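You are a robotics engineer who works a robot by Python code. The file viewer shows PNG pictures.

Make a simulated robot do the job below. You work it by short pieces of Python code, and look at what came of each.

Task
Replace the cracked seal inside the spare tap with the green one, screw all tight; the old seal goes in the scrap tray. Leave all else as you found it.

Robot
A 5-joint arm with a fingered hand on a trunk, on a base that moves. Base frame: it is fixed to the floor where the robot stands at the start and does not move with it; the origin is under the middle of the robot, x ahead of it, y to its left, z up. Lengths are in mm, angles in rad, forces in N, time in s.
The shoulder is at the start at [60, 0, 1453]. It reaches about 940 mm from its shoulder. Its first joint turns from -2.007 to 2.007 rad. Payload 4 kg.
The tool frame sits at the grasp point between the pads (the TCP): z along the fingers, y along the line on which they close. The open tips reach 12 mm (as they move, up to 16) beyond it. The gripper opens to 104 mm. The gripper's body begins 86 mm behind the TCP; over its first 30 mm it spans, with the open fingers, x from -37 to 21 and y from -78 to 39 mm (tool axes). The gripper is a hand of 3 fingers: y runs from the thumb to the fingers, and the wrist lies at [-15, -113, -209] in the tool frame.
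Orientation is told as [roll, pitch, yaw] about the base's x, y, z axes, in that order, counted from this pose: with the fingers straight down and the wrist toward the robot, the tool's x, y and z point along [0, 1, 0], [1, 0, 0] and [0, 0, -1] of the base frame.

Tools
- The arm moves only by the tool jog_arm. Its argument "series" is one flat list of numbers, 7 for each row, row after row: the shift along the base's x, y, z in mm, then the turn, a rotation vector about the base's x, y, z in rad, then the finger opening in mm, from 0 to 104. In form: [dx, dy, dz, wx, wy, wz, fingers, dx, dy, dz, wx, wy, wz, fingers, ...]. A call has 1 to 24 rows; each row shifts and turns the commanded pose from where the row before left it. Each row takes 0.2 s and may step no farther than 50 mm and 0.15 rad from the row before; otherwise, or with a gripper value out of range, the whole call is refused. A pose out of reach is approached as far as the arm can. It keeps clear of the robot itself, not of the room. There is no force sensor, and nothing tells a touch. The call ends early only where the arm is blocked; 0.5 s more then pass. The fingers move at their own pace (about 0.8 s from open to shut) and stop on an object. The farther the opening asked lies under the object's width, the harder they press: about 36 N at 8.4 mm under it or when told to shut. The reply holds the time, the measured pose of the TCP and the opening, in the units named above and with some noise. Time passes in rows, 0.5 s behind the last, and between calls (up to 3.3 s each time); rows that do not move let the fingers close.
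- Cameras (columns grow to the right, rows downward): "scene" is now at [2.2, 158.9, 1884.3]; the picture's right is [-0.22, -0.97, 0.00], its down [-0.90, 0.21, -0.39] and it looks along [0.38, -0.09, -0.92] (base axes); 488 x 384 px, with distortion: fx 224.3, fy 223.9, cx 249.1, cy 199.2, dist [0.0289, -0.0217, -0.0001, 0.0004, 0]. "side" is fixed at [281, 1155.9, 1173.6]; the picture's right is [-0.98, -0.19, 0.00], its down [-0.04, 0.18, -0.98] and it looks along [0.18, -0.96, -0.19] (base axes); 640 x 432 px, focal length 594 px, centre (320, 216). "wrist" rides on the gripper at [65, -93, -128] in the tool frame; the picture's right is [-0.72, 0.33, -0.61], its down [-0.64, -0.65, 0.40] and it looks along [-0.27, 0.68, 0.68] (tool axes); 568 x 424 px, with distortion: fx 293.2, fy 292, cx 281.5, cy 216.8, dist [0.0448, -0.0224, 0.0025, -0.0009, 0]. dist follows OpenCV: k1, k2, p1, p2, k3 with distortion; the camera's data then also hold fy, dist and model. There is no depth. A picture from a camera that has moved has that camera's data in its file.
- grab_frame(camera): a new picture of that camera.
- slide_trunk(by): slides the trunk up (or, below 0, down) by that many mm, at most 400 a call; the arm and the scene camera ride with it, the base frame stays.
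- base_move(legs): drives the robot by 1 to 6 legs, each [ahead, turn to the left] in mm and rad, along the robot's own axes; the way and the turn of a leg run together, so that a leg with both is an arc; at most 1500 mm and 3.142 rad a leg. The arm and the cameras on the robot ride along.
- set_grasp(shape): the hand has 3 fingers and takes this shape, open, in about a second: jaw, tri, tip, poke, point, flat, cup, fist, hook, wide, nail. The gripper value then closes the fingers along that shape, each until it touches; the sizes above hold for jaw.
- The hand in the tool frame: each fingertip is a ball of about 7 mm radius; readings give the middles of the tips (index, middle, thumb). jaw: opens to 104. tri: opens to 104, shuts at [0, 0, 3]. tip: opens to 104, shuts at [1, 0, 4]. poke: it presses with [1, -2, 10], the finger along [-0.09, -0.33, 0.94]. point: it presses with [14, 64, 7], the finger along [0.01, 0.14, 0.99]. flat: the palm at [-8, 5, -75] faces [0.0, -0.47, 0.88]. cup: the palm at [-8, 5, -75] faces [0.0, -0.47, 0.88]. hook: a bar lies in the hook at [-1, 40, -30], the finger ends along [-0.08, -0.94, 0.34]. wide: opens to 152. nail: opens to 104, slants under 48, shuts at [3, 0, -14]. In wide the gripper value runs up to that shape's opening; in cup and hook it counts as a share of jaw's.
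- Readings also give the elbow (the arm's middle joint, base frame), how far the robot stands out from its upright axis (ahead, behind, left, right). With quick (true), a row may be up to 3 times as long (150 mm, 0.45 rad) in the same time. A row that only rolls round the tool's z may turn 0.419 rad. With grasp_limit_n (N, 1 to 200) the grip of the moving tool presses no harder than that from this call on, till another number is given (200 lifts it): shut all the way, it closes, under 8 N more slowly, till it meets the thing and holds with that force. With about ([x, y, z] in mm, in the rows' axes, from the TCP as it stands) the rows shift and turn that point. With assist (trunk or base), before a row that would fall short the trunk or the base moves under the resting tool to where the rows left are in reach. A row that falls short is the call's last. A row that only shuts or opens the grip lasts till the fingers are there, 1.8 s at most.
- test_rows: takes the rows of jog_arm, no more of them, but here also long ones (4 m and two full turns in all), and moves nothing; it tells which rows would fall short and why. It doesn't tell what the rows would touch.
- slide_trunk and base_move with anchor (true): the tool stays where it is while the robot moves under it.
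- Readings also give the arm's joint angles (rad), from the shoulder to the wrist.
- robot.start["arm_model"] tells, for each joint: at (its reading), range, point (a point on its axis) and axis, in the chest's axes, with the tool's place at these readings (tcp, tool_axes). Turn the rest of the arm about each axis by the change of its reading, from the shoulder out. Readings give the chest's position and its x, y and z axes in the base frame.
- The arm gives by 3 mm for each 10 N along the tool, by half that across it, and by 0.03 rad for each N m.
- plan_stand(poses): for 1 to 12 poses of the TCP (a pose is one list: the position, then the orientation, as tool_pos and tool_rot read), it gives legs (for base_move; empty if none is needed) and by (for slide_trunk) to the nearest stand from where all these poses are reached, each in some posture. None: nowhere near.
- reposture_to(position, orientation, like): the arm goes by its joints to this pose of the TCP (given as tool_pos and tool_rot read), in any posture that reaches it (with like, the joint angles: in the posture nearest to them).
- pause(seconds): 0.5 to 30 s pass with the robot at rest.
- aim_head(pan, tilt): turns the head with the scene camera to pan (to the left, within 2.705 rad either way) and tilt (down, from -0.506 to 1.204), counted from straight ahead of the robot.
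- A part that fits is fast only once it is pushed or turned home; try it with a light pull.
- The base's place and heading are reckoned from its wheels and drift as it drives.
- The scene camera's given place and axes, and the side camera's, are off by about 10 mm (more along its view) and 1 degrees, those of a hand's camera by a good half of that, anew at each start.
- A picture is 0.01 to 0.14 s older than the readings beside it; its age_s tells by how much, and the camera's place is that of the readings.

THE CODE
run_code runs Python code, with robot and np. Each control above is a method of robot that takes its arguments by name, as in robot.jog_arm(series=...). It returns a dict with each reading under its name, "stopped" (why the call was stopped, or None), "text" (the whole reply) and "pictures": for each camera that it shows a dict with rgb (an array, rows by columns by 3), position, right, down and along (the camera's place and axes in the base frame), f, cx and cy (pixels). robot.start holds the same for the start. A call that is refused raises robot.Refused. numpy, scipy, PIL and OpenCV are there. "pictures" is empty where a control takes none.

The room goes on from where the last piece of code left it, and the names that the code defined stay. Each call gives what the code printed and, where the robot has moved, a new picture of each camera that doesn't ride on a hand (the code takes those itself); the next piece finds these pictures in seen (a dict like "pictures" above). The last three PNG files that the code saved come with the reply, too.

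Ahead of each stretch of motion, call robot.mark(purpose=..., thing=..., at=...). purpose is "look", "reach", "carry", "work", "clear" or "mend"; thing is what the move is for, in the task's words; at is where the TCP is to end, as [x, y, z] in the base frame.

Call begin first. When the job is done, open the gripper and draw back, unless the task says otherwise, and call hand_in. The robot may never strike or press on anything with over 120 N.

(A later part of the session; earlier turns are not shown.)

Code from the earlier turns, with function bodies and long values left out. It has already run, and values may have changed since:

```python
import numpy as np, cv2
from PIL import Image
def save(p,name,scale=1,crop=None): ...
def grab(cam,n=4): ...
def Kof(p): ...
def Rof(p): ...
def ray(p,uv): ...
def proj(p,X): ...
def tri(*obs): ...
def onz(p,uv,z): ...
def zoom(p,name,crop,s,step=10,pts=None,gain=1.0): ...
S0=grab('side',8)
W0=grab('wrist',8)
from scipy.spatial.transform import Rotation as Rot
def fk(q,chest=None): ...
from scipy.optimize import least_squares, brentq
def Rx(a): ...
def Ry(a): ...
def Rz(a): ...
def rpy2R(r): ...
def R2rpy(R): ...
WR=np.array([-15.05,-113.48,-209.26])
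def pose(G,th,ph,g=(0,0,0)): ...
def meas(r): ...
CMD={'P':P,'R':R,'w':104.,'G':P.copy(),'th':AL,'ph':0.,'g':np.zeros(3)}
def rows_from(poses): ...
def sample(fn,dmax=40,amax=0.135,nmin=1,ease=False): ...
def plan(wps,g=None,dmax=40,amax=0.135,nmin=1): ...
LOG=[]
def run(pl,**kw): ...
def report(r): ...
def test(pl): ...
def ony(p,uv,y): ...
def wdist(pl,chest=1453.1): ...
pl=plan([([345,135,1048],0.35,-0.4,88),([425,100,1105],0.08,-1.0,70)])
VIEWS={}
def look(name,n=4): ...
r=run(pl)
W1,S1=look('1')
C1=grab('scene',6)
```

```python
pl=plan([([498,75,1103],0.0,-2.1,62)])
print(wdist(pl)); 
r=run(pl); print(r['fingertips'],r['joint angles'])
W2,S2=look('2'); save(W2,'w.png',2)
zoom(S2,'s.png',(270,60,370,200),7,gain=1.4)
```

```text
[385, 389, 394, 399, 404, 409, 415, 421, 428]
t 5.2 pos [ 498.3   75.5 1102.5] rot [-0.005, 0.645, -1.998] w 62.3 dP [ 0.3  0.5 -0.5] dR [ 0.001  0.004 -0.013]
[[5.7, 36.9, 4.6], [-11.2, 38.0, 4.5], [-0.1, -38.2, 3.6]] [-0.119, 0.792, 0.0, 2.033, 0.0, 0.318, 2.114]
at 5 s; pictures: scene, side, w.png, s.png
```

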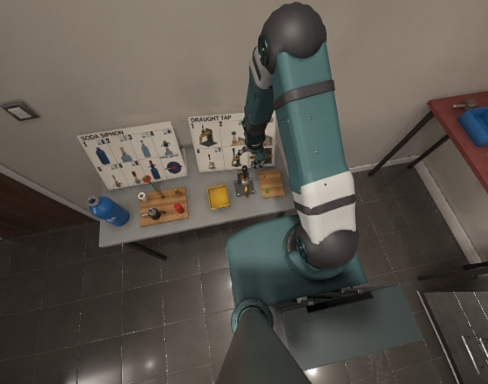

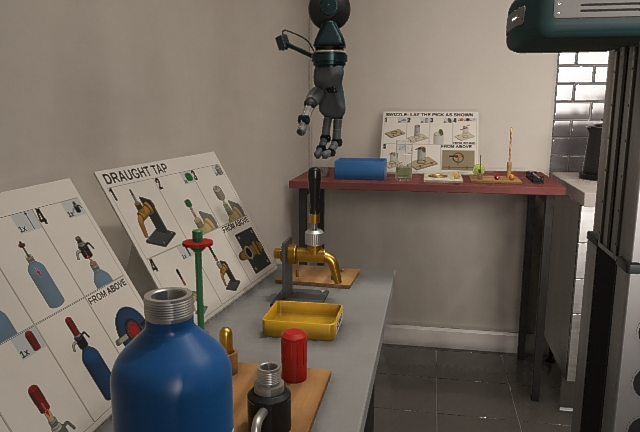

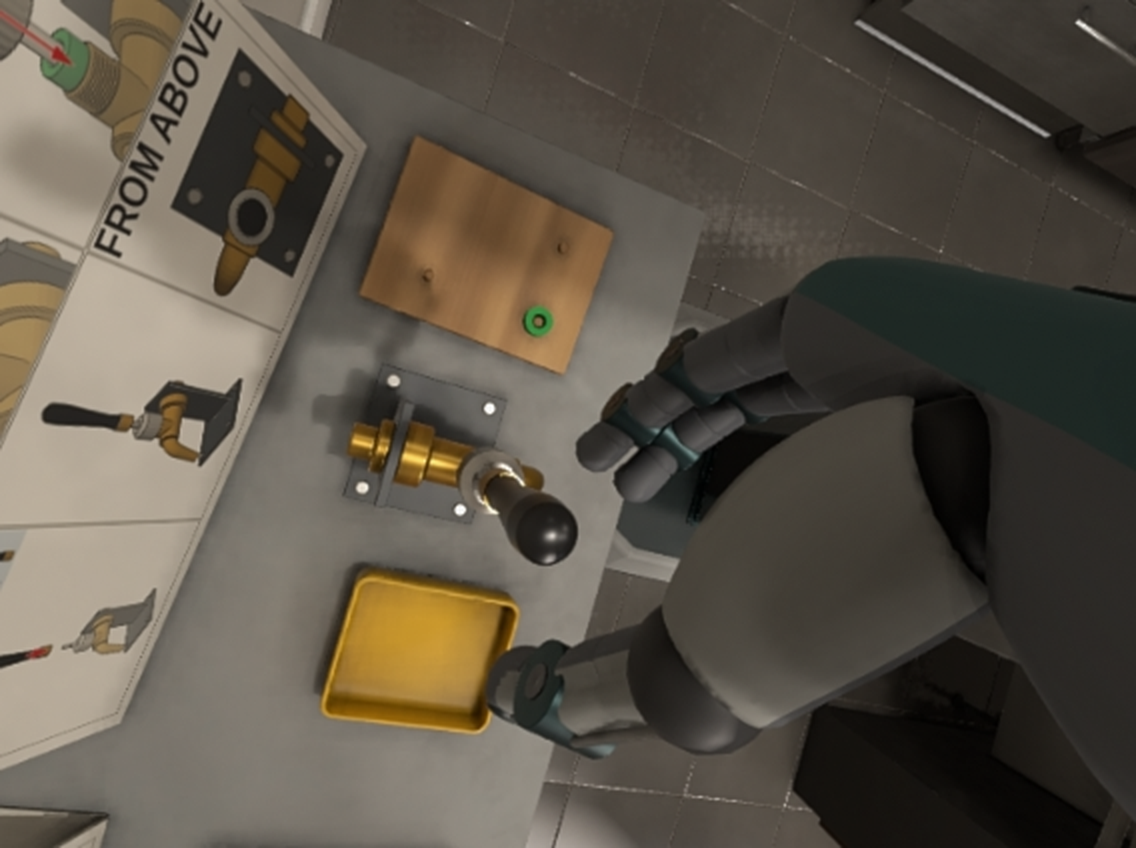

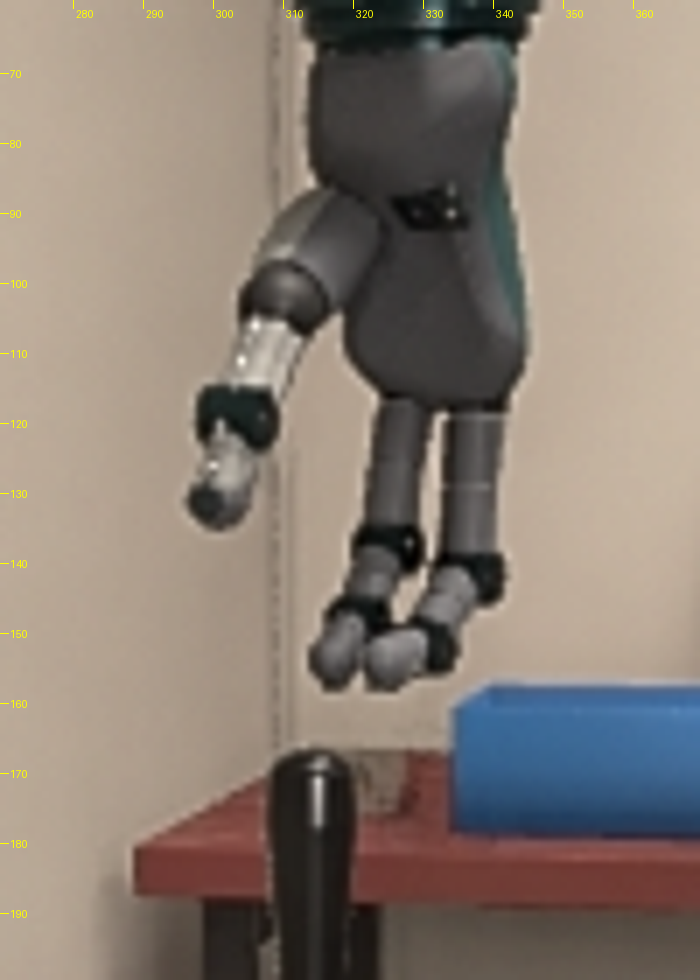

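```python
zoom(W2,'w.png',(170,60,315,195),8,gain=1.4)
zoom(W2,'w2.png',(155,175,345,375),6,gain=1.4)
zoom(W1,'w3.png',(30,70,360,400),4,step=20,gain=1.2)
def blob(p,uv,rad=5,mode='bright'):
    x,y=int(round(uv[0])),int(round(uv[1])); a=p['rgb'][y-rad:y+rad+1,x-rad:x+rad+1].astype(float)
    v=a.mean(2) if mode=='bright' else a[...,1]-a[...,0]
    lo,hi=np.percentile(v,30),v.max(); w=np.clip((v-(lo+0.35*(hi-lo)))/(0.3*(hi-lo)),0,1)
    yy,xx=np.mgrid[y-rad:y+rad+1,x-rad:x+rad+1]
    return (round(float((w*xx).sum()/w.sum()),2),round(float((w*yy).sum()/w.sum()),2))
print([blob(W0,u) for u in [(308,296.5)]],[blob(W1,u) for u in [(206.5,153),(214,201),(266,194)]],[blob(W2,u) for u in [(181,244),(230,255),(244.5,204),(197,190)]])
```

```text
[(308.29, 296.69)] [(206.41, 153.01), (213.99, 201.07), (266.1, 194.29)] [(180.73, 243.37), (229.64, 254.44), (244.25, 203.82), (196.49, 189.98)]
at 5 s; pictures: w.png, w2.png, w3.png
```

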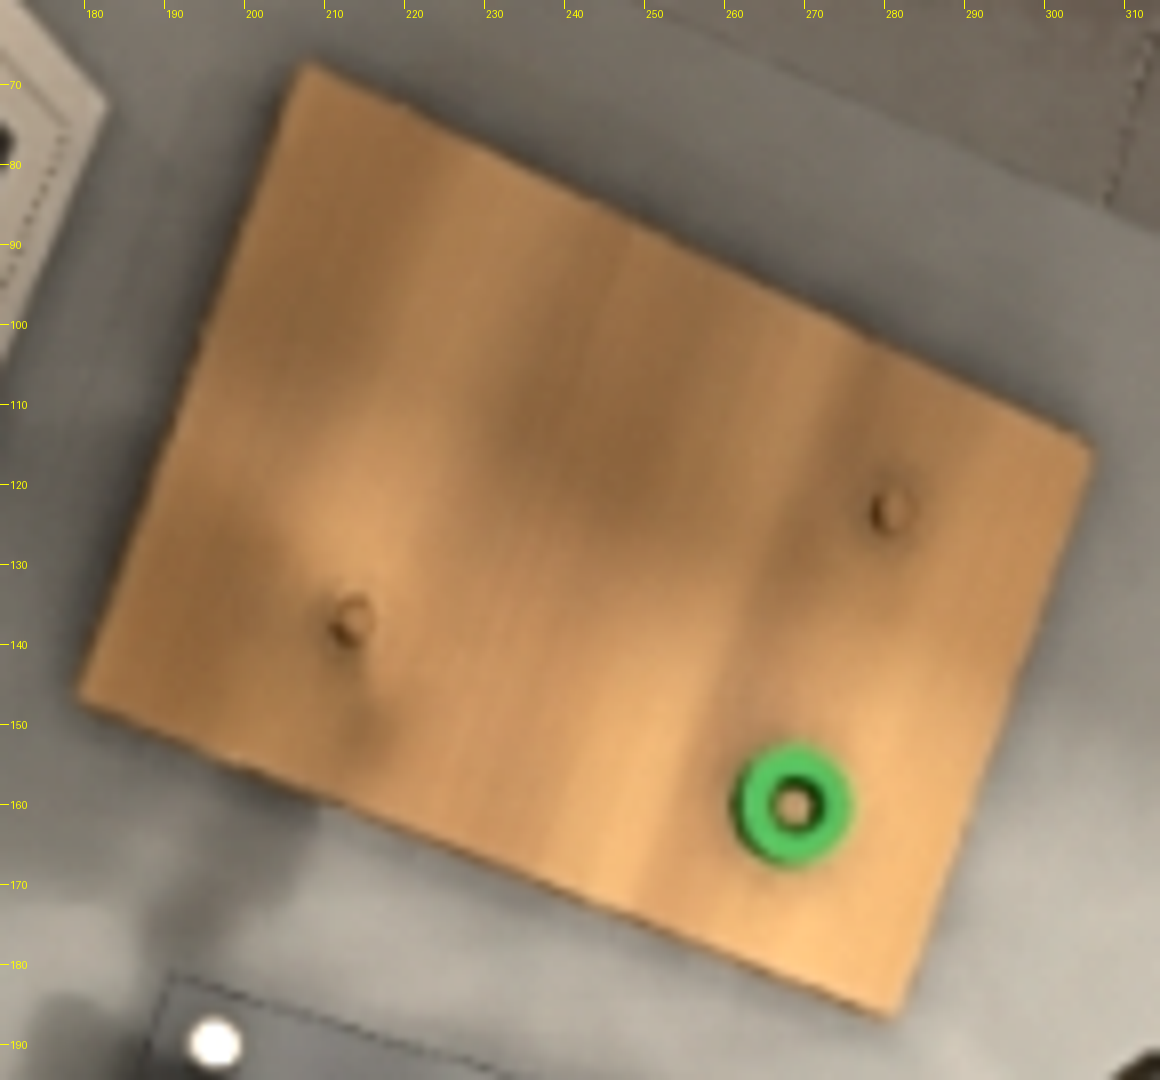

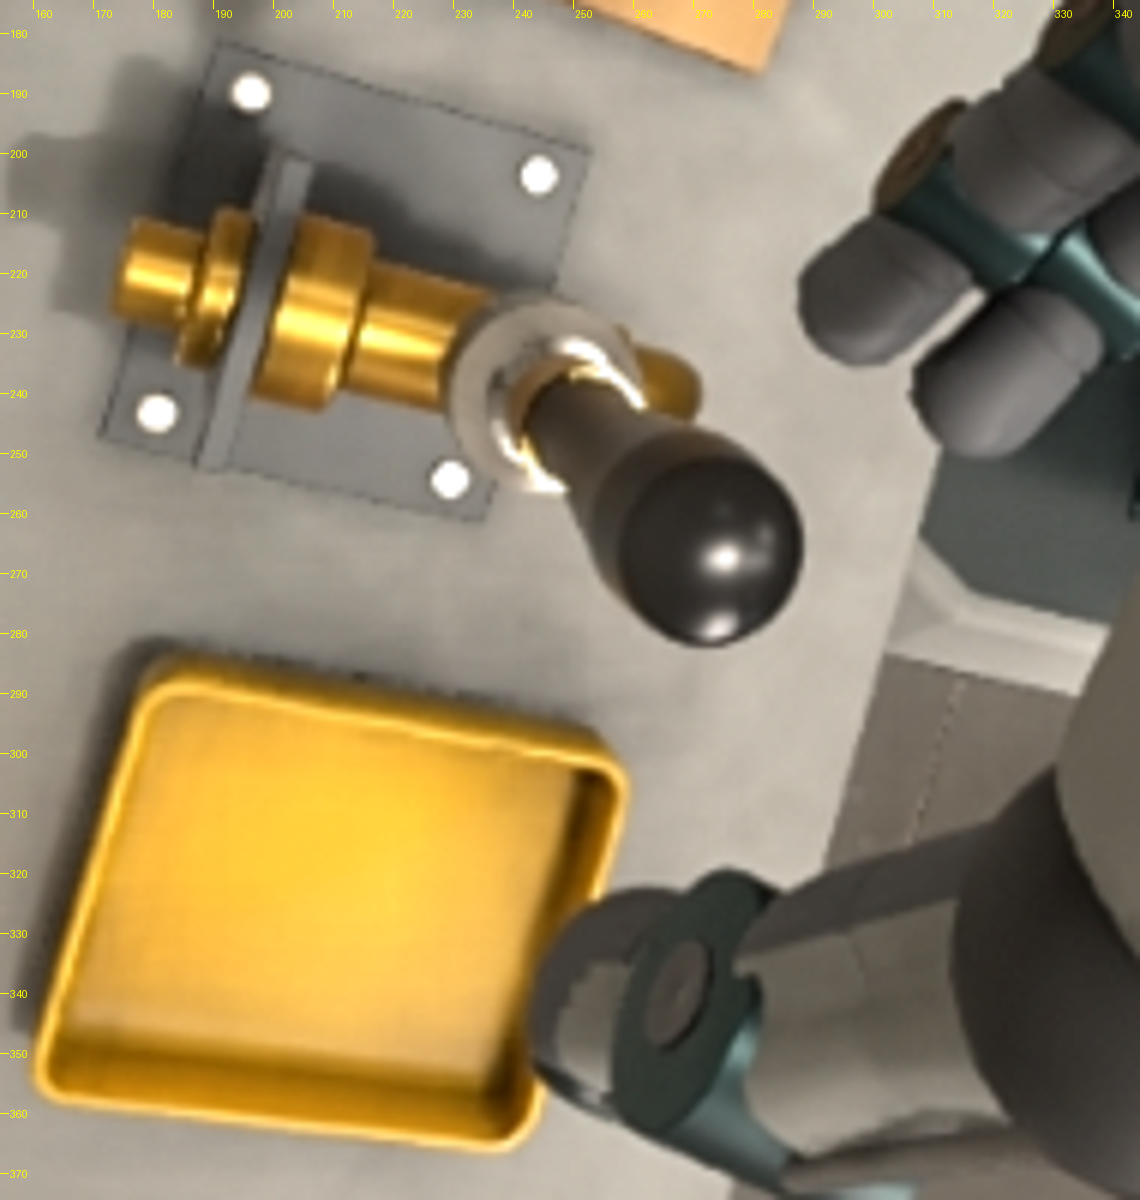

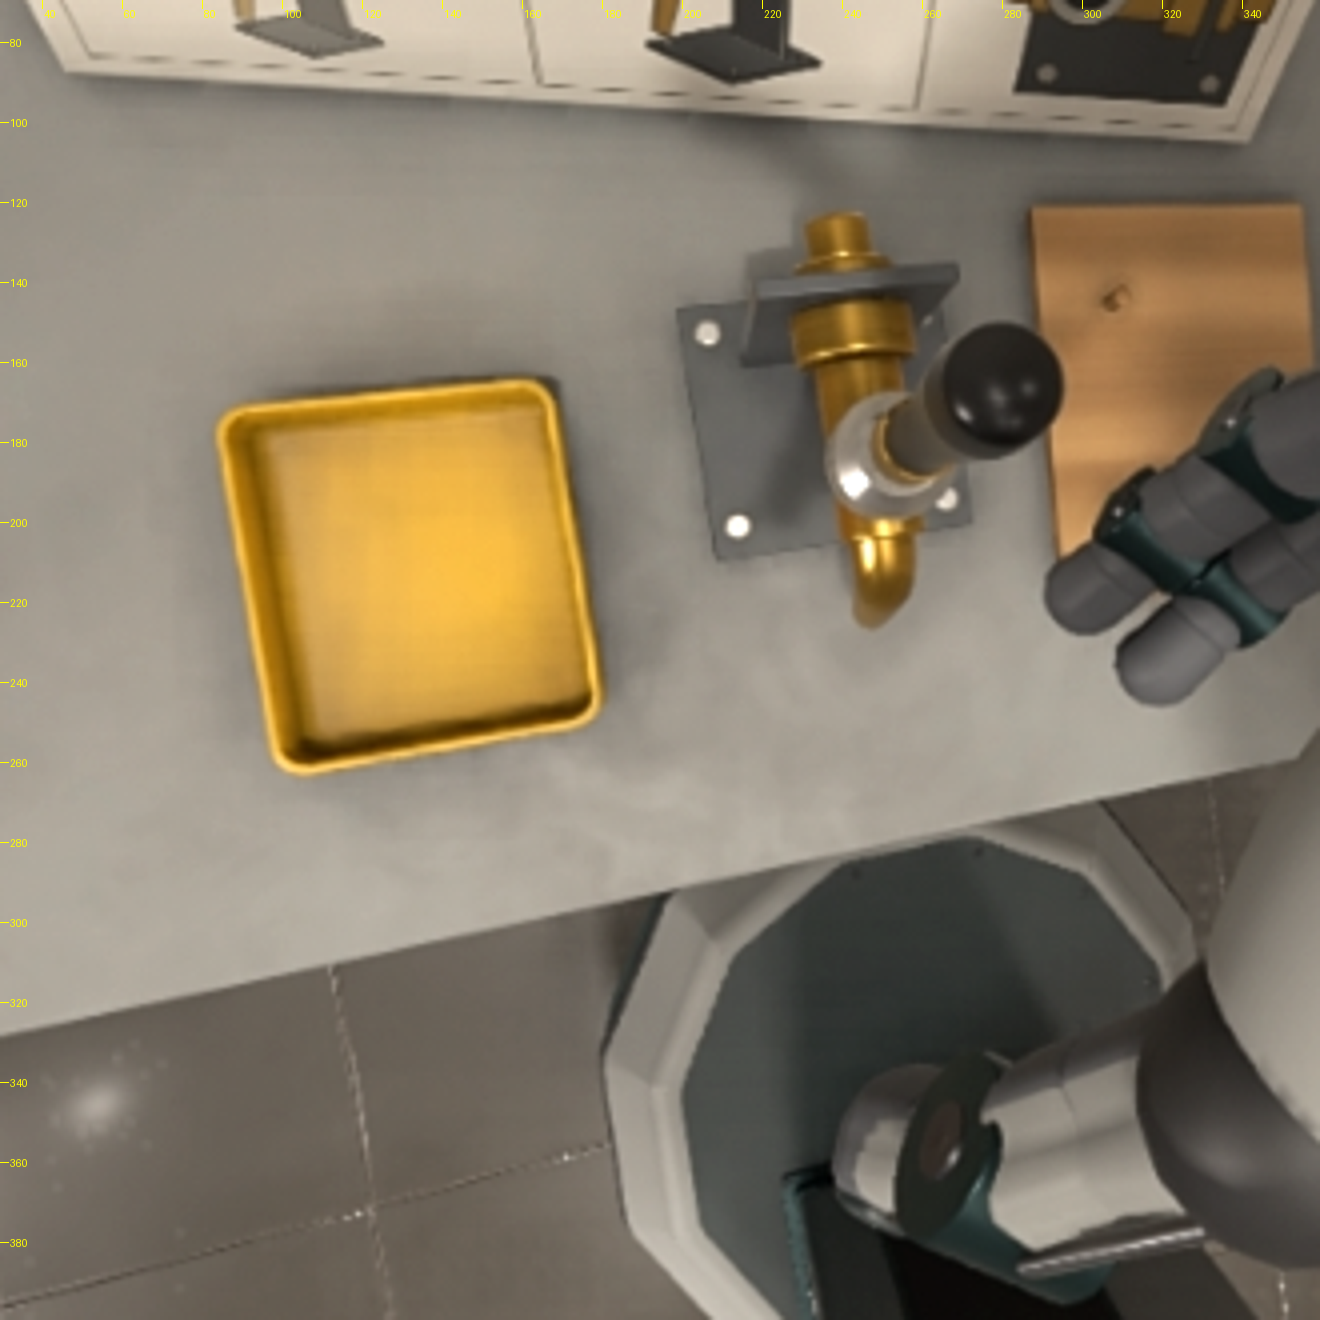

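```python
VIEWS['0']=dict(w=W0,s=S0,r={k:v for k,v in robot.start.items() if k!='pictures'})
# nominal mount
ms=[];mr=[]
for k,v in VIEWS.items():
    P,R=meas(v['r']); ms.append(R.T@(v['w']['position']-P)); mr.append(R.T@Rof(v['w']).T)
print(np.round(ms,2)); 
MP=np.mean(ms,0); MR=Rot.from_matrix(mr).mean().as_matrix()
print([Rot.from_matrix(m@MR.T).as_rotvec().round(4) for m in mr])
OBS=[] # (view,cam,name,uv,sigma)
def add(view,cam,d,s=0.5):
    for n,uv in d.items(): OBS.append((view,cam,n,np.array(uv,float),s))
add('0','w',dict(sFL=(308.29,296.69)),0.3)
add('1','w',dict(sBL=(206.41,153.01),sFL=(213.99,201.07),sFR=(266.1,194.29)),0.3)
add('2','w',dict(sBL=(180.73,243.37),sFL=(229.64,254.44),sFR=(244.25,203.82),sBR=(196.49,189.98)),0.3)
add('0','w',dict(bFL=(324.5,400),pegtop=(386,376.7),seal=(355.5,408.7),cardBR=(416,399),pFL=(298.5,294),cs1=(424,378)),0.7)
add('1','w',dict(bBL=(287.3,121),bBR=(355.3,120.5),pegtop=(309.8,143.3),cardBR=(341.5,104.5),cardBL=(45.8,87),htop=(280.3,165.4),pFL=(208.3,209.6),pBL=(198.5,146.5),pFR=(272.5,200.3),cs1=(291,87.7),cs2=(331.7,90.3)),0.6)
add('2','w',dict(bBL=(178.8,146.8),bBR=(207.3,66.8),bFR=(306.5,115.3),bFL=(281.3,187.2),pegtop=(213.7,136.5),pin=(281.3,123),seal=(268.8,160),cardBR=(183,72.5),cardBL=(60.5,360),htop=(272.8,266.4),pFL=(234.8,261.3),pBL=(170.7,247.2),pFR=(253,199.3),cs1=(145,127.5),cs2=(164,80)),0.6)
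add('0','s',dict(htop=(314,172.3),sFR=(322,290.3),pegtop=(296.7,270),bFL=(349,284.7),bBL=(274.5,279.7),bFR=(359.5,268.7),pin=(341.3,269.5),cardBR=(277,266.8)),0.6)
TIP=[] # (view,cam,finger,uv,sigma)
for v,c,f,uv,s in [('0','w',0,(308.8,201.9),1),('0','w',1,(325.2,218.2),1),('1','w',0,(300.8,218.1),1),('1','w',1,(319,235.4),1),('2','w',0,(298,225),1),('2','w',1,(317.3,240.2),1),('2','w',2,(260,343),3),
   ('2','s',2,(300.6,130.9),.7),('2','s',0,(317.1,154.5),.6),('2','s',1,(324.9,154.5),.6),('1','s',2,(361.7,128.8),.7),('1','s',0,(334.7,155.7),.6),('1','s',1,(342.8,155.5),.6)]:
    TIP.append((v,c,f,np.array(uv,float),s))
def corr(p,d):
    q=dict(p); R=Rof(p).T; q['position']=p['position']+R@d[:3]; R2=R@Rot.from_rotvec(d[3:6]).as_matrix()
    q['right'],q['down'],q['along']=R2.T; return q
def toolof(p):
    R=Rof(p).T@MR.T; return p['position']-R@MP,R
CAL={'w':np.zeros(6),'s':np.zeros(6)}; PTS={}
def bundle(verbose=True):
    names=sorted({o[2] for o in OBS if sum(1 for q in OBS if q[2]==o[2])>1})
    vs=sorted({o[0] for o in OBS if o[1]=='w'})
    X0=[PTS[n] if n in PTS else tri(*[(VIEWS[o[0]][o[1]],o[3]) for o in OBS if o[2]==n])[0] for n in names]
    x0=np.r_[CAL['w'],CAL['s'],np.zeros(6*len(vs)),np.ravel(X0)]
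    def res(x,det=False):
        cal={'w':x[:6],'s':x[6:12]}; dv=dict(zip(vs,x[12:12+6*len(vs)].reshape(-1,6))); X=dict(zip(names,x[12+6*len(vs):].reshape(-1,3)))
        cams={}
        def cam(v,c,j=True):
            if (v,c,j) not in cams: cams[v,c,j]=corr(VIEWS[v][c],cal[c]+(dv[v] if c=='w' and j and v in dv else 0))
            return cams[v,c,j]
        out=[];D=[]
        for v,c,n,uv,s in OBS:
            if n in X: e=proj(cam(v,c),X[n])[0]-uv; out+=list(e/s); D.append((v,c,n,e.round(1)))
        for v,c,f,uv,s in TIP:
            P,R=toolof(VIEWS[v]['w']); e=proj(cam(v,c,False),P+R@np.array(VIEWS[v]['r']['fingertips'][f]))[0]-uv; out+=list(e/s); D.append((v,c,f,e.round(1)))
        out+=list(x[:3]/5)+list(x[3:6]/0.01)+list(x[6:9]/10)+list(x[9:12]/0.017)
        for v in vs: out+=list(dv[v][:3]/0.3)+list(dv[v][3:]/0.0012)
        return D if det else np.array(out)
    so=least_squares(res,x0,loss='soft_l1',f_scale=2,x_scale='jac')
    x=so.x; CAL['w'],CAL['s']=x[:6],x[6:12]
    cov=np.linalg.pinv(so.jac.T@so.jac); sd=np.sqrt(np.diag(cov))
    print('cal w',x[:6].round(4),sd[:6].round(4)); print('cal s',x[6:12].round(4))
    for i,n in enumerate(names):
        j=12+6*len(vs)+3*i; PTS[n]=x[j:j+3]; print(n,x[j:j+3].round(1),sd[j:j+3].round(1))
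    if verbose: print([d for d in res(x,True) if np.abs(d[3]).max()>0.8])
bundle()
```

```text
[[  65.17  -92.46 -128.17]
 [  64.1   -93.3  -128.85]
 [  65.34  -90.4  -127.99]]
[array([-0.0021,  0.0013,  0.0016]), array([-0.0007, -0.0008, -0.0003]), array([ 0.0028, -0.0006, -0.0013])]
cal w [-4.74310e+00  5.92800e-01  1.04695e+01 -1.11000e-02 -1.36000e-02
 -3.00000e-04] [0.716  0.5913 1.6124 0.0023 0.0031 0.0047]
cal s [ 6.3450e-01 -2.7941e+00  3.2961e+00 -1.4000e-03  5.2000e-03 -4.0000e-04]
bBL [593.4  -7.3 808.8] [1.3 1.4 2.3]
bBR [ 585.8 -124.6  812.8] [1.7 2.8 5.3]
bFL [434.8   2.6 809.8] [1.1 1.  1.9]
bFR [ 428.2 -116.4  810.5] [1.5 1.7 2.7]
cardBL [656.7 308.8 805.9] [2.4 2.6 4.5]
cardBR [ 614.3 -105.4  808.6] [1.6 1.9 2.5]
cs1 [628.6 -10.  861.9] [2.  1.7 6.5]
cs2 [629.8 -79.7 831.2] [1.9 2.2 4.8]
htop [ 491.6   83.3 1049.9] [0.5 0.5 1.2]
pBL [566.1 133.1 804.3] [1.3 1.1 4.7]
pFL [471.6 133.1 804.8] [0.9 0.8 2.2]
pFR [472.   33.7 806. ] [1.1 1.1 5. ]
pegtop [552.5 -34.2 823.2] [1.2 1.3 2.1]
pin [464.4 -89.3 814.6] [1.4 1.6 2.5]
sBL [554.5 123.6 809.8] [1.1 0.9 2.9]
sFL [482.9 123.5 809.9] [0.8 0.6 1.7]
sFR [483.   43.7 808.6] [0.8 0.7 2. ]
seal [468.3 -28.9 820.7] [1.2 1.1 2.1]
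[('0', 'w', 'cs1', array([ -3.6, -42.9])), ('1', 'w', 'cs1', array([ 4.9, -3.6])), ('2', 'w', 'cs1', array([1.2, 0.1])), ('0', 's', 'htop', array([-0. , -1.3])), ('1', 'w', 1, array([ 0.5, -0.9])), ('2', 'w', 2, array([-0.7,  1.7]))]
at 5 s; pictures: none, as the robot has not moved
```

```python
OBS[:]=[(o if not (o[0]=='0' and o[2]=='cs1') else (o[0],o[1],'cs2',o[3],o[4])) for o in OBS]
MP=np.array([64.9,-92.7,-128.3])
bundle()
AX=PTS['htop'][:2].copy()
gj=np.array([-2.0,0,3.5])
robot.mark(purpose='reach',thing='handle of the spare tap',at=[float(AX[0]),float(AX[1]),1034])
pl=plan([([AX[0]+1,AX[1]-1,1083],0.0,-2.42,60),([AX[0],AX[1],1031],0.0,-2.92,50)],g=gj,dmax=14)
r=run(pl); print(r['fingertips'],r['joint angles'])
W3,S3=look('3'); save(W3,'w.png',2)
zoom(S3,'s.png',(270,110,370,250),7,gain=1.4)
```

```text
cal w [-5.1196 -0.1013  9.8638 -0.0126 -0.011  -0.    ] [0.691  0.5955 1.5929 0.0023 0.0029 0.0046]
cal s [-3.5620e-01 -3.0280e-01  7.0919e+00  1.0000e-03  6.2000e-03 -1.0000e-03]
bBL [592.9  -7.7 809.6] [1.3 1.4 2.3]
bBR [ 585.4 -125.1  813.2] [1.7 2.7 5.2]
bFL [434.6   2.2 810.7] [1.1 1.  1.8]
bFR [ 428.  -116.6  811.6] [1.5 1.7 2.6]
cardBL [656.3 308.1 806.3] [2.3 2.6 4.4]
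cardBR [ 613.6 -105.8  809.9] [1.6 1.8 2.4]
cs1 [635.6 -14.3 831.3] [1.8 1.7 4.5]
cs2 [629.2 -80.  832.1] [1.6 1.8 2.6]
htop [ 491.7   83.1 1049.7] [0.6 0.5 1.2]
pBL [565.8 132.7 804.6] [1.3 1.1 4.6]
pFL [471.3 132.6 806.1] [0.9 0.8 2.1]
pFR [471.6  33.3 806.3] [1.1 1.1 5. ]
pegtop [552.1 -34.6 824.2] [1.2 1.3 2. ]
pin [464.2 -89.6 815.6] [1.4 1.6 2.4]
sBL [554.2 123.2 810. ] [1.  0.9 2.8]
sFL [482.6 123.  811.2] [0.7 0.6 1.7]
sFR [482.7  43.3 809.3] [0.8 0.7 2. ]
seal [468.  -29.4 821.8] [1.2 1.1 2. ]
[('0', 's', 'htop', array([-0.1, -1.2])), ('1', 'w', 1, array([ 0.5, -1.1]))]
t 6.8 pos [ 491.9   80.3 1033.6] rot [0.0, 0.643, -2.732] w 49.8 dP [ 1.3 -0.1 -0.2] dR [-0.001  0.003 -0.012]
[[5.7, 32.7, 4.2], [-11.5, 32.0, 3.8], [-0.8, -33.2, 2.5]] [-0.201, 0.979, 0.0, 1.983, 0.0, 0.182, 2.932]
at 7 s; pictures: scene, side, w.png, s.png
```

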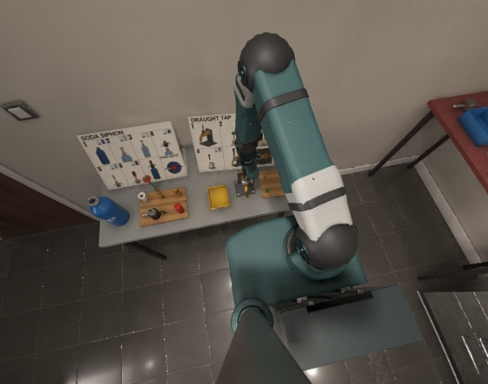

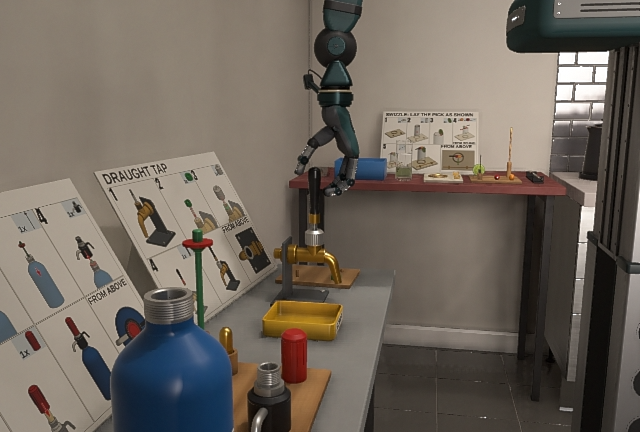

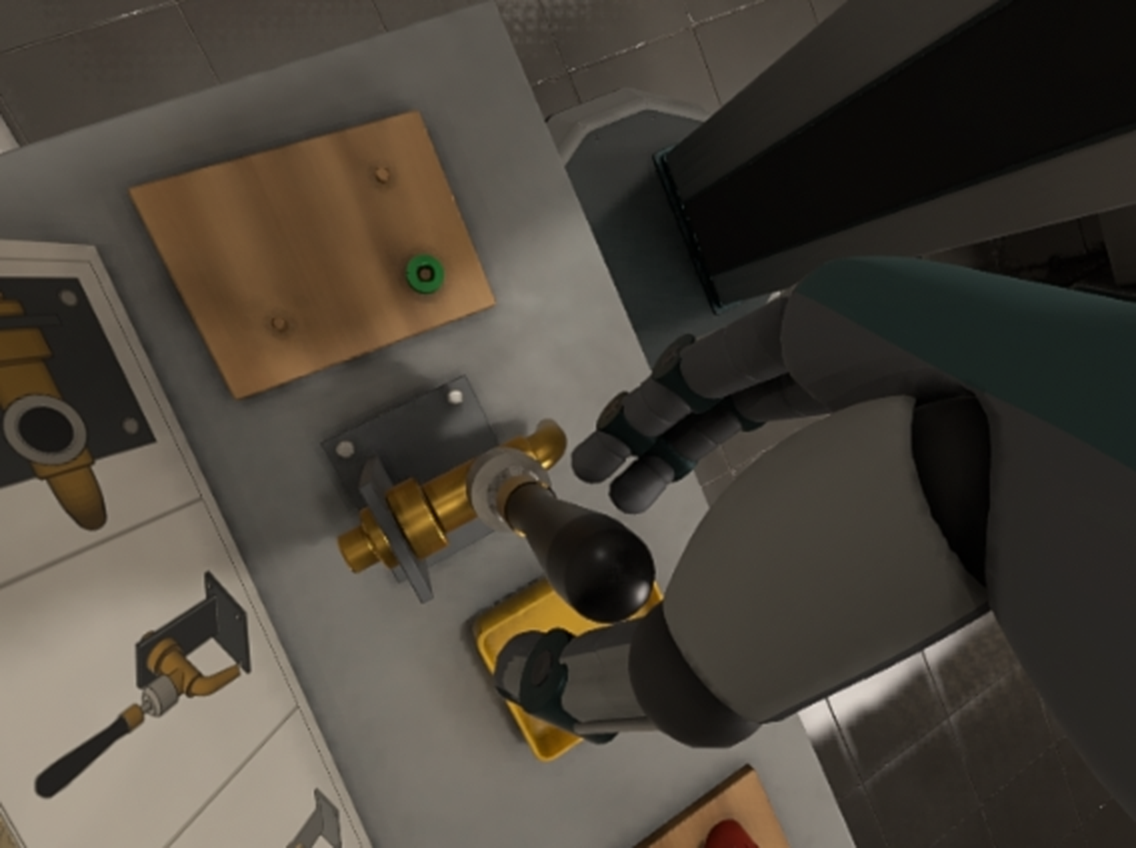

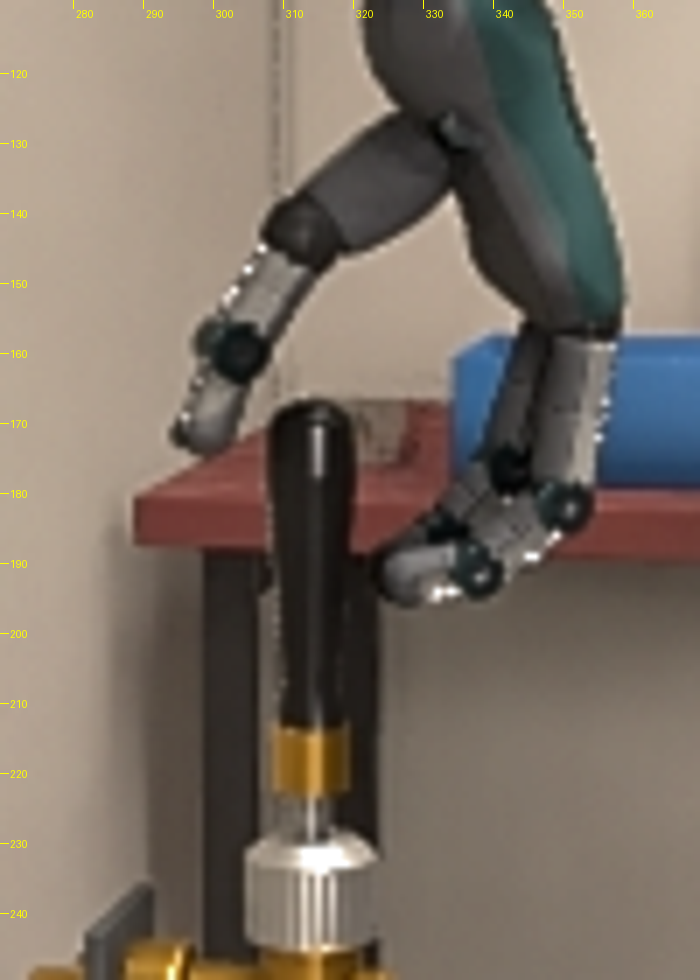

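```python
def Wc(name): return corr(VIEWS[name]['w'],CAL['w'])
def Sc(p): return corr(p,CAL['s'])
nm=['bBL','bBR','bFL','bFR','pegtop','pin','seal','sBR','sFR','htop','cardBR','cs1','cs2','pFR']
pp={n:proj(Wc('3'),PTS[n])[0].round(1) for n in nm if n in PTS}; print(pp)
zoom(W3,'w.png',(40,50,260,235),5,gain=1.6,pts=pp.values())
zoom(W3,'w2.png',(215,195,345,365),7,gain=1.8,pts=pp.values())
print([blob(W3,u,6) for u in [(172.5,224),(227,198),(34,148.5),(65,212.5)]],blob(W3,(212,136.5),12,'g'))
print([robot.grab_frame(camera='wrist')['pictures']['wrist']['position'] for _ in range(3)])
```

```text
{'bBL': array([117.8, 198.9]), 'bBR': array([63.7, 93.2]), 'bFL': array([248.3, 151.3]), 'bFR': array([209. ,  53.7]), 'pegtop': array([139.2, 160.6]), 'pin': array([191.1,  86. ]), 'seal': array([212.7, 136. ]), 'sFR': array([228.1, 197.4]), 'htop': array([303. , 286.3]), 'cardBR': array([ 47. , 122.1]), 'cs1': array([ 66.2, 211.8]), 'cs2': array([ 34.4, 148.3]), 'pFR': array([232.3, 186.4])}
[(172.11, 223.95), (227.6, 197.64), (33.99, 148.34), (65.18, 212.33)] (212.08, 136.55)
[array([ 515.2,   21.1, 1191.4]), array([ 515.2,   21.1, 1191.4]), array([ 515.2,   21.1, 1191.4])]
at 7 s; pictures: w.png, w2.png
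```

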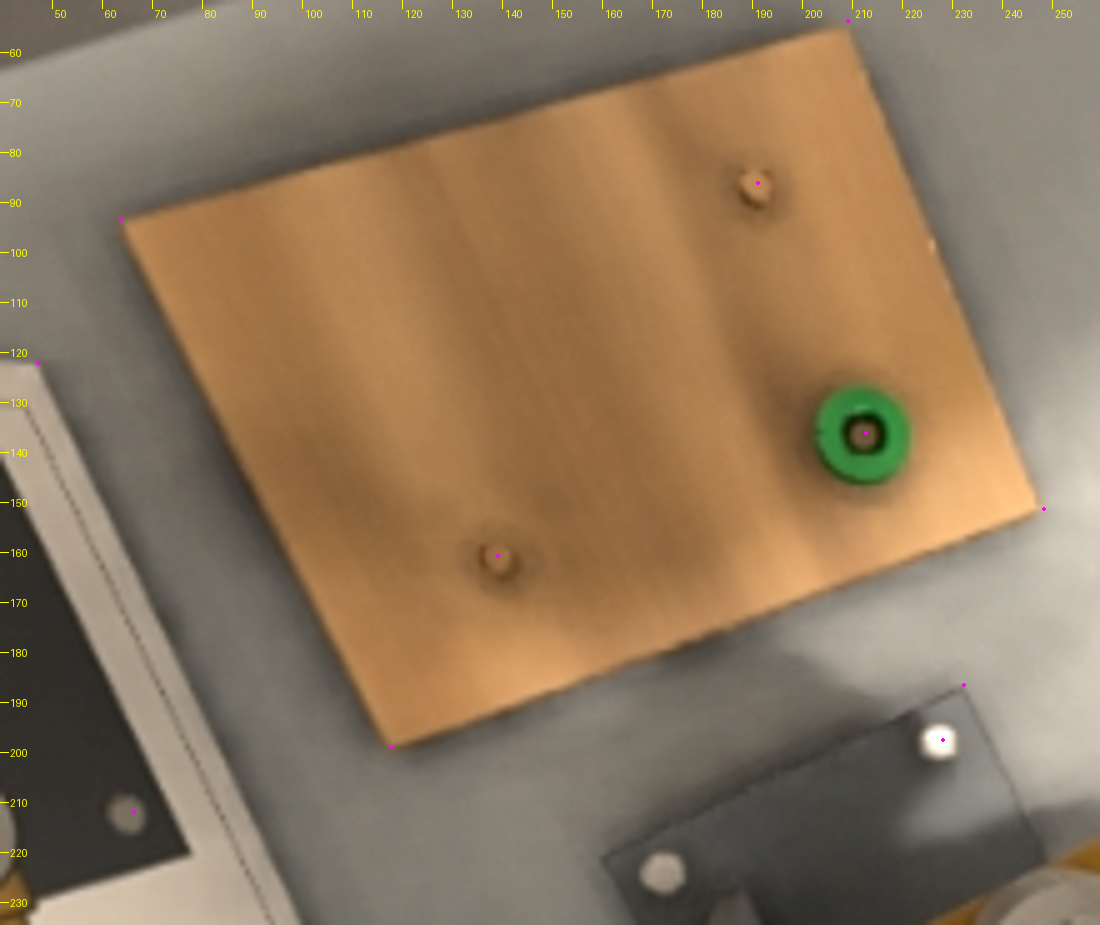

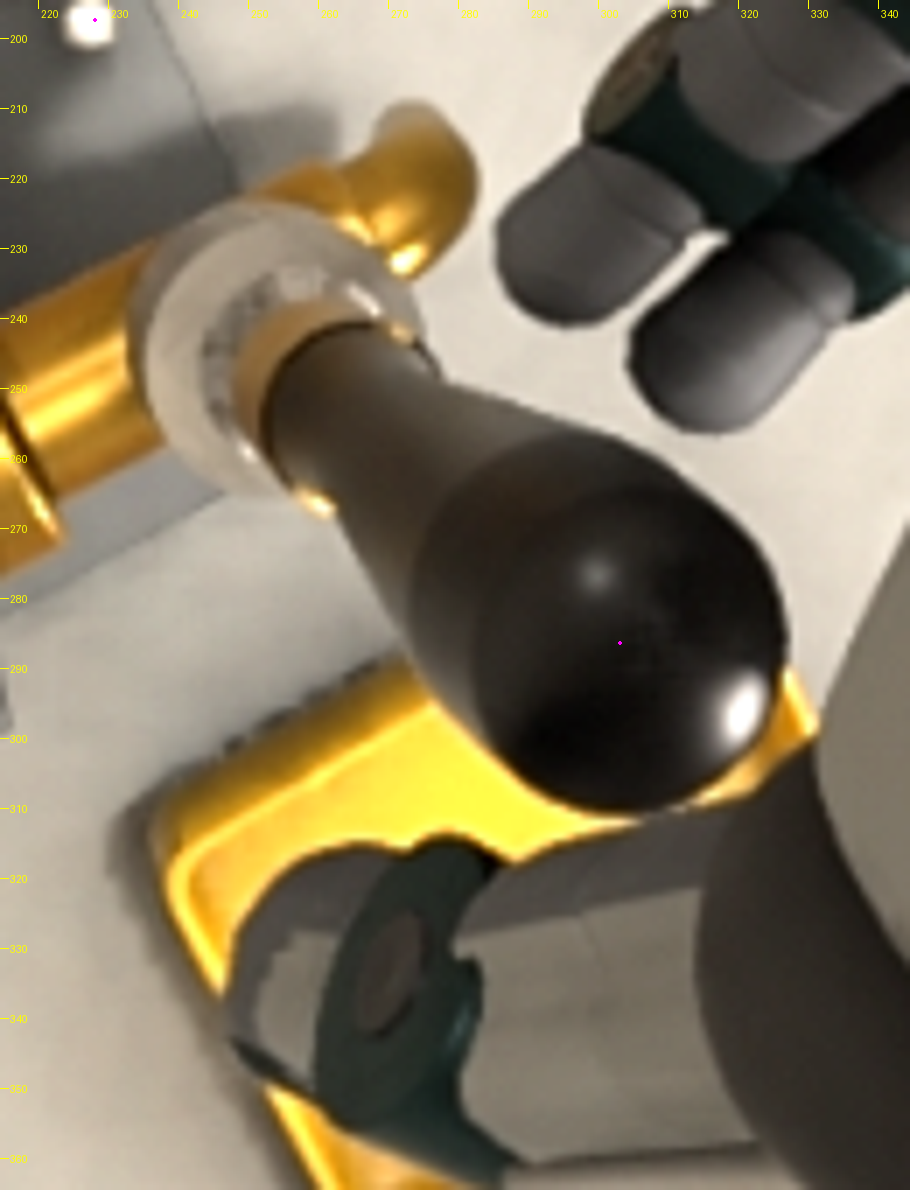

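```python
add('3','w',dict(sBR=(172.11,223.95),sFR=(227.6,197.64),cs2=(33.99,148.34),cs1=(65.18,212.33),seal=(212.2,136.3)),0.3)
add('3','w',dict(bBR=(64,94),bFR=(209,54.3),bFL=(247.7,151.3),bBL=(117.7,199.3),pegtop=(139,160.8),pin=(190.8,86.3),cardBR=(47,122.3),htop=(304,287.3),pFR=(232.3,186.7)),0.6)
TIP+= [('3','w',0,np.array((296,230.3)),1),('3','w',1,np.array((315.2,245.4)),1),('3','s',2,np.array((298.5,170.3)),.8),('3','s',0,np.array((327.9,192)),.8)]
bundle()
AX=PTS['htop'][:2].copy()
def ferr(s):
    a=s['rgb'][190:228,309:319].astype(float); v=np.clip((a[...,0]-a[...,2]-15)/50,0,1)
    prof=v.mean(1); return round(float((prof*np.arange(190,228)).sum()/prof.sum()),2),round(float(prof.sum()),2)
print([ferr(s) for s in (S0,S1,S2,S3)])
def grip(w,n=1,**kw):
    return run(([(CMD['P'],CMD['R'],w)]*n,{}),**kw)
def exact(p):
    P,R=toolof(p); G=P+R@CMD['g']; G0=CMD['P']+CMD['R']@CMD['g']
    print('exact G',G.round(2),'dG',(G-G0).round(2),'dR',Rot.from_matrix(R@CMD['R'].T).as_rotvec().round(4)); return G
for k in '123':
    P,R=toolof(VIEWS[k]['w']); c=VIEWS[k]['cmd']; print(k,(P-c['P']).round(2),Rot.from_matrix(R@c['R'].T).as_rotvec().round(4))
robot.mark(purpose='work',thing='handle of the spare tap (unscrew)',at=[float(AX[0]),float(AX[1]),1035])
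r=grip(0,grasp_limit_n=20); print(r['fingertips'])
W4,S4=look('4'); exact(W4); print(ferr(S4))
zoom(S4,'s.png',(270,110,370,250),6,gain=1.4)
```

```text
cal w [-5.0952e+00  1.4730e-01  9.3213e+00 -1.1500e-02 -1.0800e-02 -4.0000e-04] [0.5512 0.5008 1.4895 0.0018 0.0022 0.0043]
cal s [-7.4400e-01 -5.4720e-01  8.0216e+00  1.0000e-03  6.4000e-03  2.0000e-04]
bBL [593.2  -7.6 810.1] [1.  1.1 2. ]
bBR [ 585.5 -124.5  814.2] [1.4 2.4 4.8]
bFL [435.    1.8 810.7] [0.8 0.8 1.5]
bFR [ 428.3 -116.6  811.8] [1.3 1.4 2.3]
cardBL [656.7 308.4 806.3] [2.1 2.3 4.3]
cardBR [ 613.9 -105.8  810.2] [1.2 1.6 2.2]
cs1 [636.1 -14.2 832.8] [1.5 1.2 3.6]
cs2 [629.7 -80.2 832.3] [1.3 1.6 2.4]
htop [ 491.7   83.3 1050.8] [0.4 0.4 1. ]
pBL [566.1 132.7 804.7] [1.1 0.9 4.5]
pFL [471.5 132.6 806.2] [0.8 0.7 1.9]
pFR [471.8  33.3 807.1] [0.8 0.7 4. ]
pegtop [552.4 -34.7 824.5] [0.9 1.1 1.8]
pin [464.5 -89.8 815.7] [1.1 1.3 2.2]
sBL [554.5 123.2 810.2] [0.8 0.7 2.6]
sBR [554.9  43.1 814.8] [0.8 0.7 4.8]
sFL [482.9 123.  811.3] [0.6 0.5 1.4]
sFR [483.1  43.2 809.4] [0.6 0.5 1.7]
seal [468.5 -29.7 821.7] [0.8 0.8 1.7]
[('0', 's', 'htop', array([-0.1, -1.7])), ('1', 'w', 1, array([ 0.3, -1.2])), ('3', 'w', 0, array([ 0.5, -1. ])), ('3', 'w', 1, array([0.7, 1.4])), ('3', 's', 0, array([-2.1, -0.5]))]
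[(218.48, 8.79), (218.5, 8.79), (218.47, 8.9), (218.5, 8.94)]
1 [0.64 1.67 0.97] [ 0.0005  0.001  -0.0098]
2 [-0.49  0.85  0.33] [ 0.0005  0.0046 -0.0124]
3 [ 1.12  1.39 -0.61] [-0.0006  0.0031 -0.0111]
t 8.5 pos [ 492.    79.9 1033.8] rot [-0.003, 0.632, -2.728] w 26.3 dP [ 1.4 -0.5  0. ] dR [-0.003  0.014 -0.007]
[[5.2, 18.7, 3.6], [-10.9, 20.2, 4.2], [0.1, -20.1, 2.6]]
exact G [ 493.05   83.22 1029.56] dG [ 1.36  0.15 -1.44] dR [-0.0002  0.0137 -0.0066]
(218.46, 9.09)
at 9 s; pictures: scene, side, s.png
```

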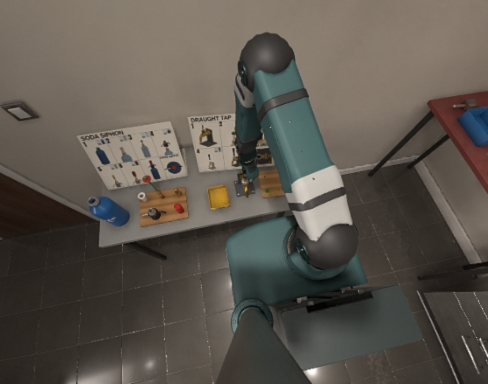

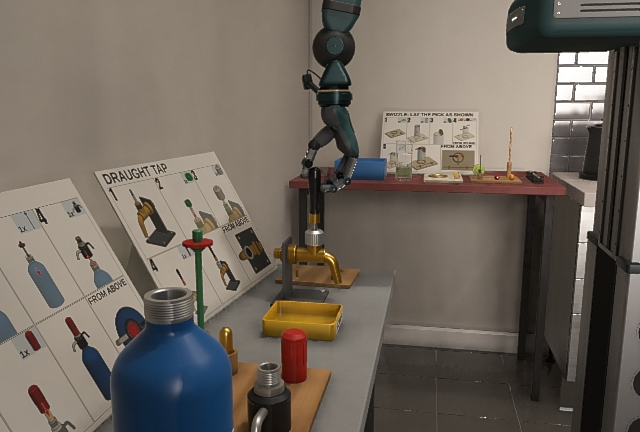

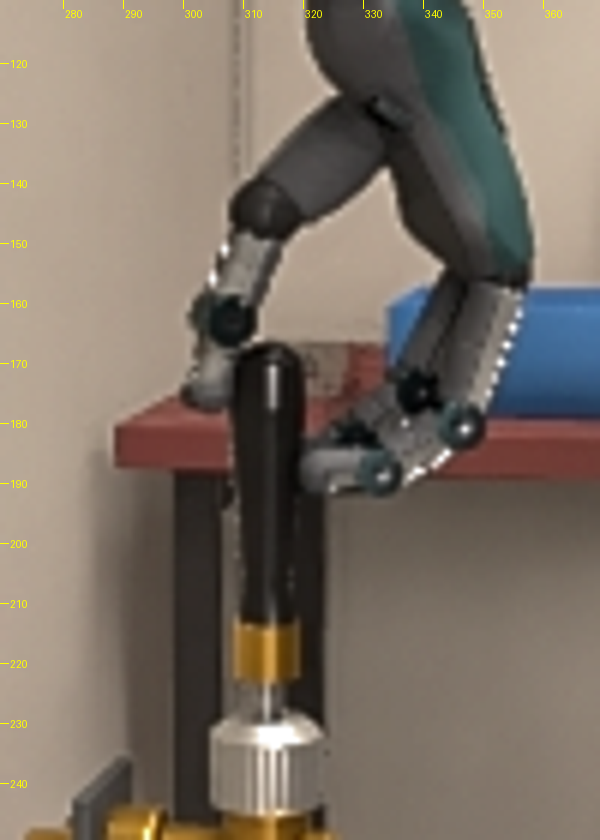

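```python
G=CMD['P']+CMD['R']@gj
pl=plan([([G[0],G[1]-0.5,G[2]+1.5],0.0,0.0,0)],amax=0.14)
r=run(pl); print(r['fingertips'],r['joint angles'])
W5,S5=look('5'); exact(W5); print(ferr(S5))
zoom(S5,'s.png',(270,110,370,250),6,gain=1.4); save(W5,'w.png',2)
```

```text
t 13.1 pos [ 498.5   89.8 1037. ] rot [-0.003, 0.637, 0.149] w 12.0 dP [5.1 4.9 1.7] dR [-0.001 -0.009 -0.009]
[[7.0, 9.1, 2.9], [-11.1, 13.3, 4.1], [9.7, -2.5, -0.6]] [-0.164, 1.051, 0.0, 1.709, 0.0, 0.372, 0.014]
exact G [ 497.94   88.17 1034.67] dG [6.26 5.6  2.17] dR [-0.0012 -0.0072 -0.0075]
(218.48, 8.86)
at 13 s; pictures: scene, side, s.png, w.png
```

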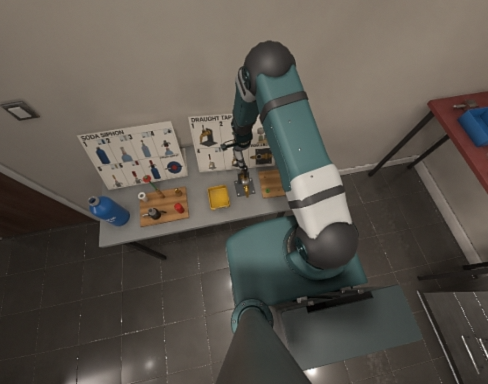

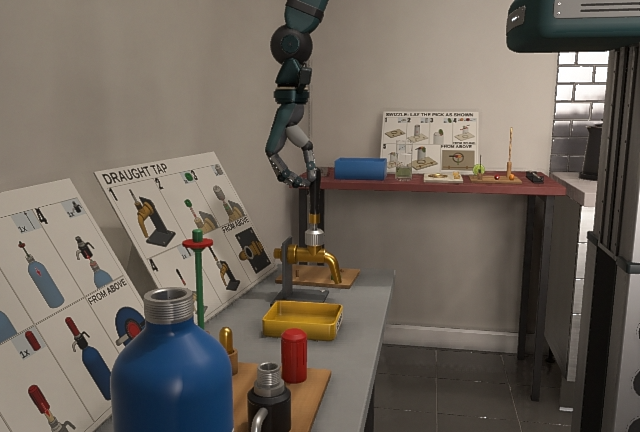

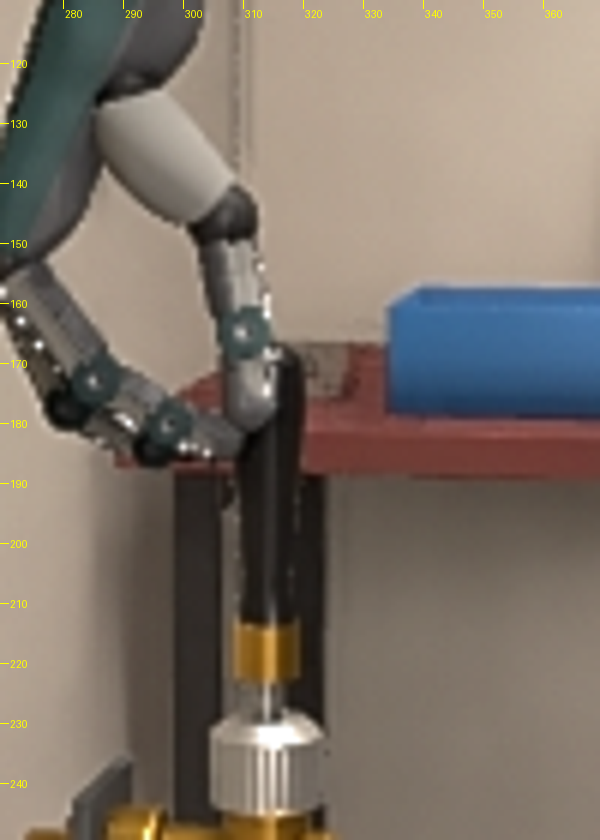

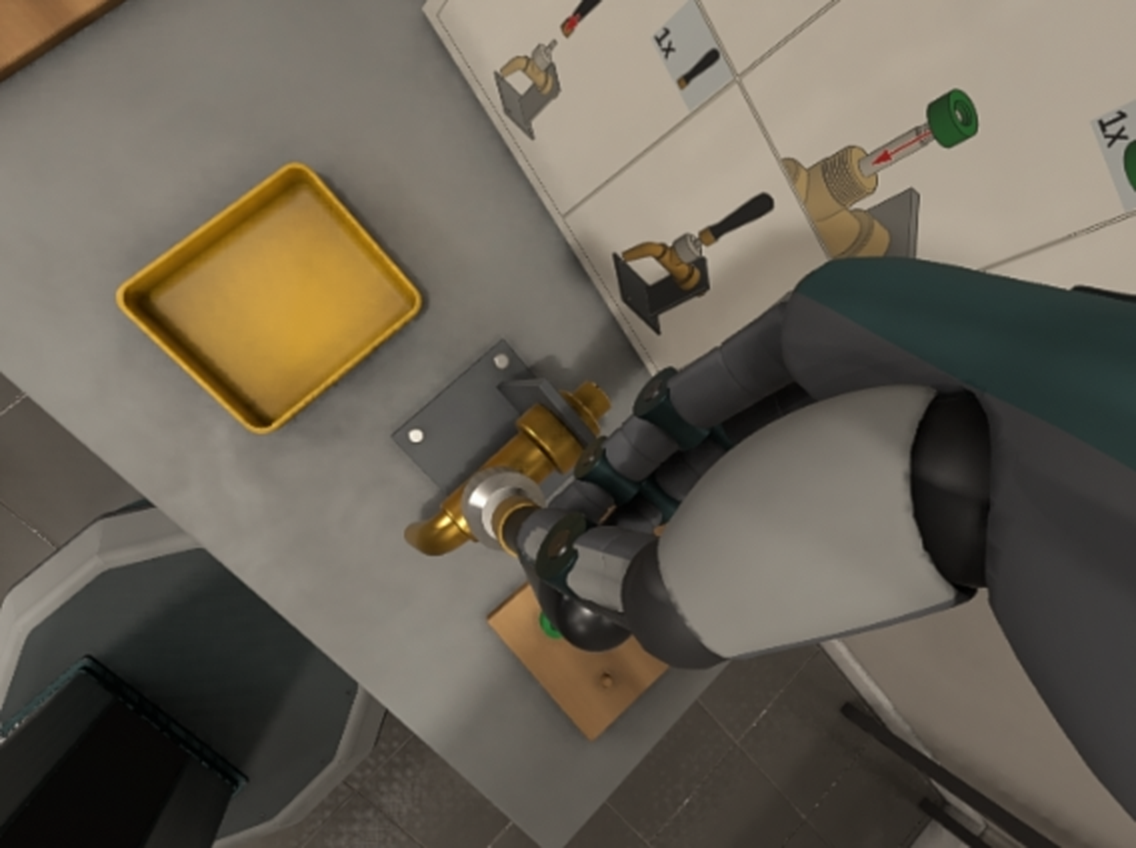

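```python
S5b=grab('side',12)
ims=[s['rgb'][205:250,298:330] for s in (S0,S3,S4,S5b)]
im=np.hstack(ims).astype(float)*1.4
Image.fromarray(np.clip(im,0,255).astype(np.uint8)).resize((128*10,45*10),Image.NEAREST).save('s.png')
for s in (S0,S3,S4,S5b):
    a=s['rgb'][210:227,311:317].astype(float); print((a[...,0]-a[...,2]).mean(1).round())
zoom(W5,'w.png',(215,215,345,345),8,gain=1.8)
zoom(W5,'w2.png',(370,30,510,140),8,gain=1.3)
```

```text
[ 6.  6. 10. 22. 45. 68. 79. 81. 81. 81. 81. 78. 69. 50. 28. 16. 13.]
[ 6.  6. 10. 23. 46. 70. 81. 84. 84. 83. 82. 81. 72. 52. 28. 16. 13.]
[ 5.  6. 10. 23. 48. 71. 82. 85. 84. 84. 84. 81. 72. 51. 28. 16. 13.]
[ 6.  6. 10. 22. 46. 69. 80. 83. 83. 83. 82. 80. 70. 51. 28. 16. 14.]
at 13 s; pictures: s.png, w.png, w2.png
```

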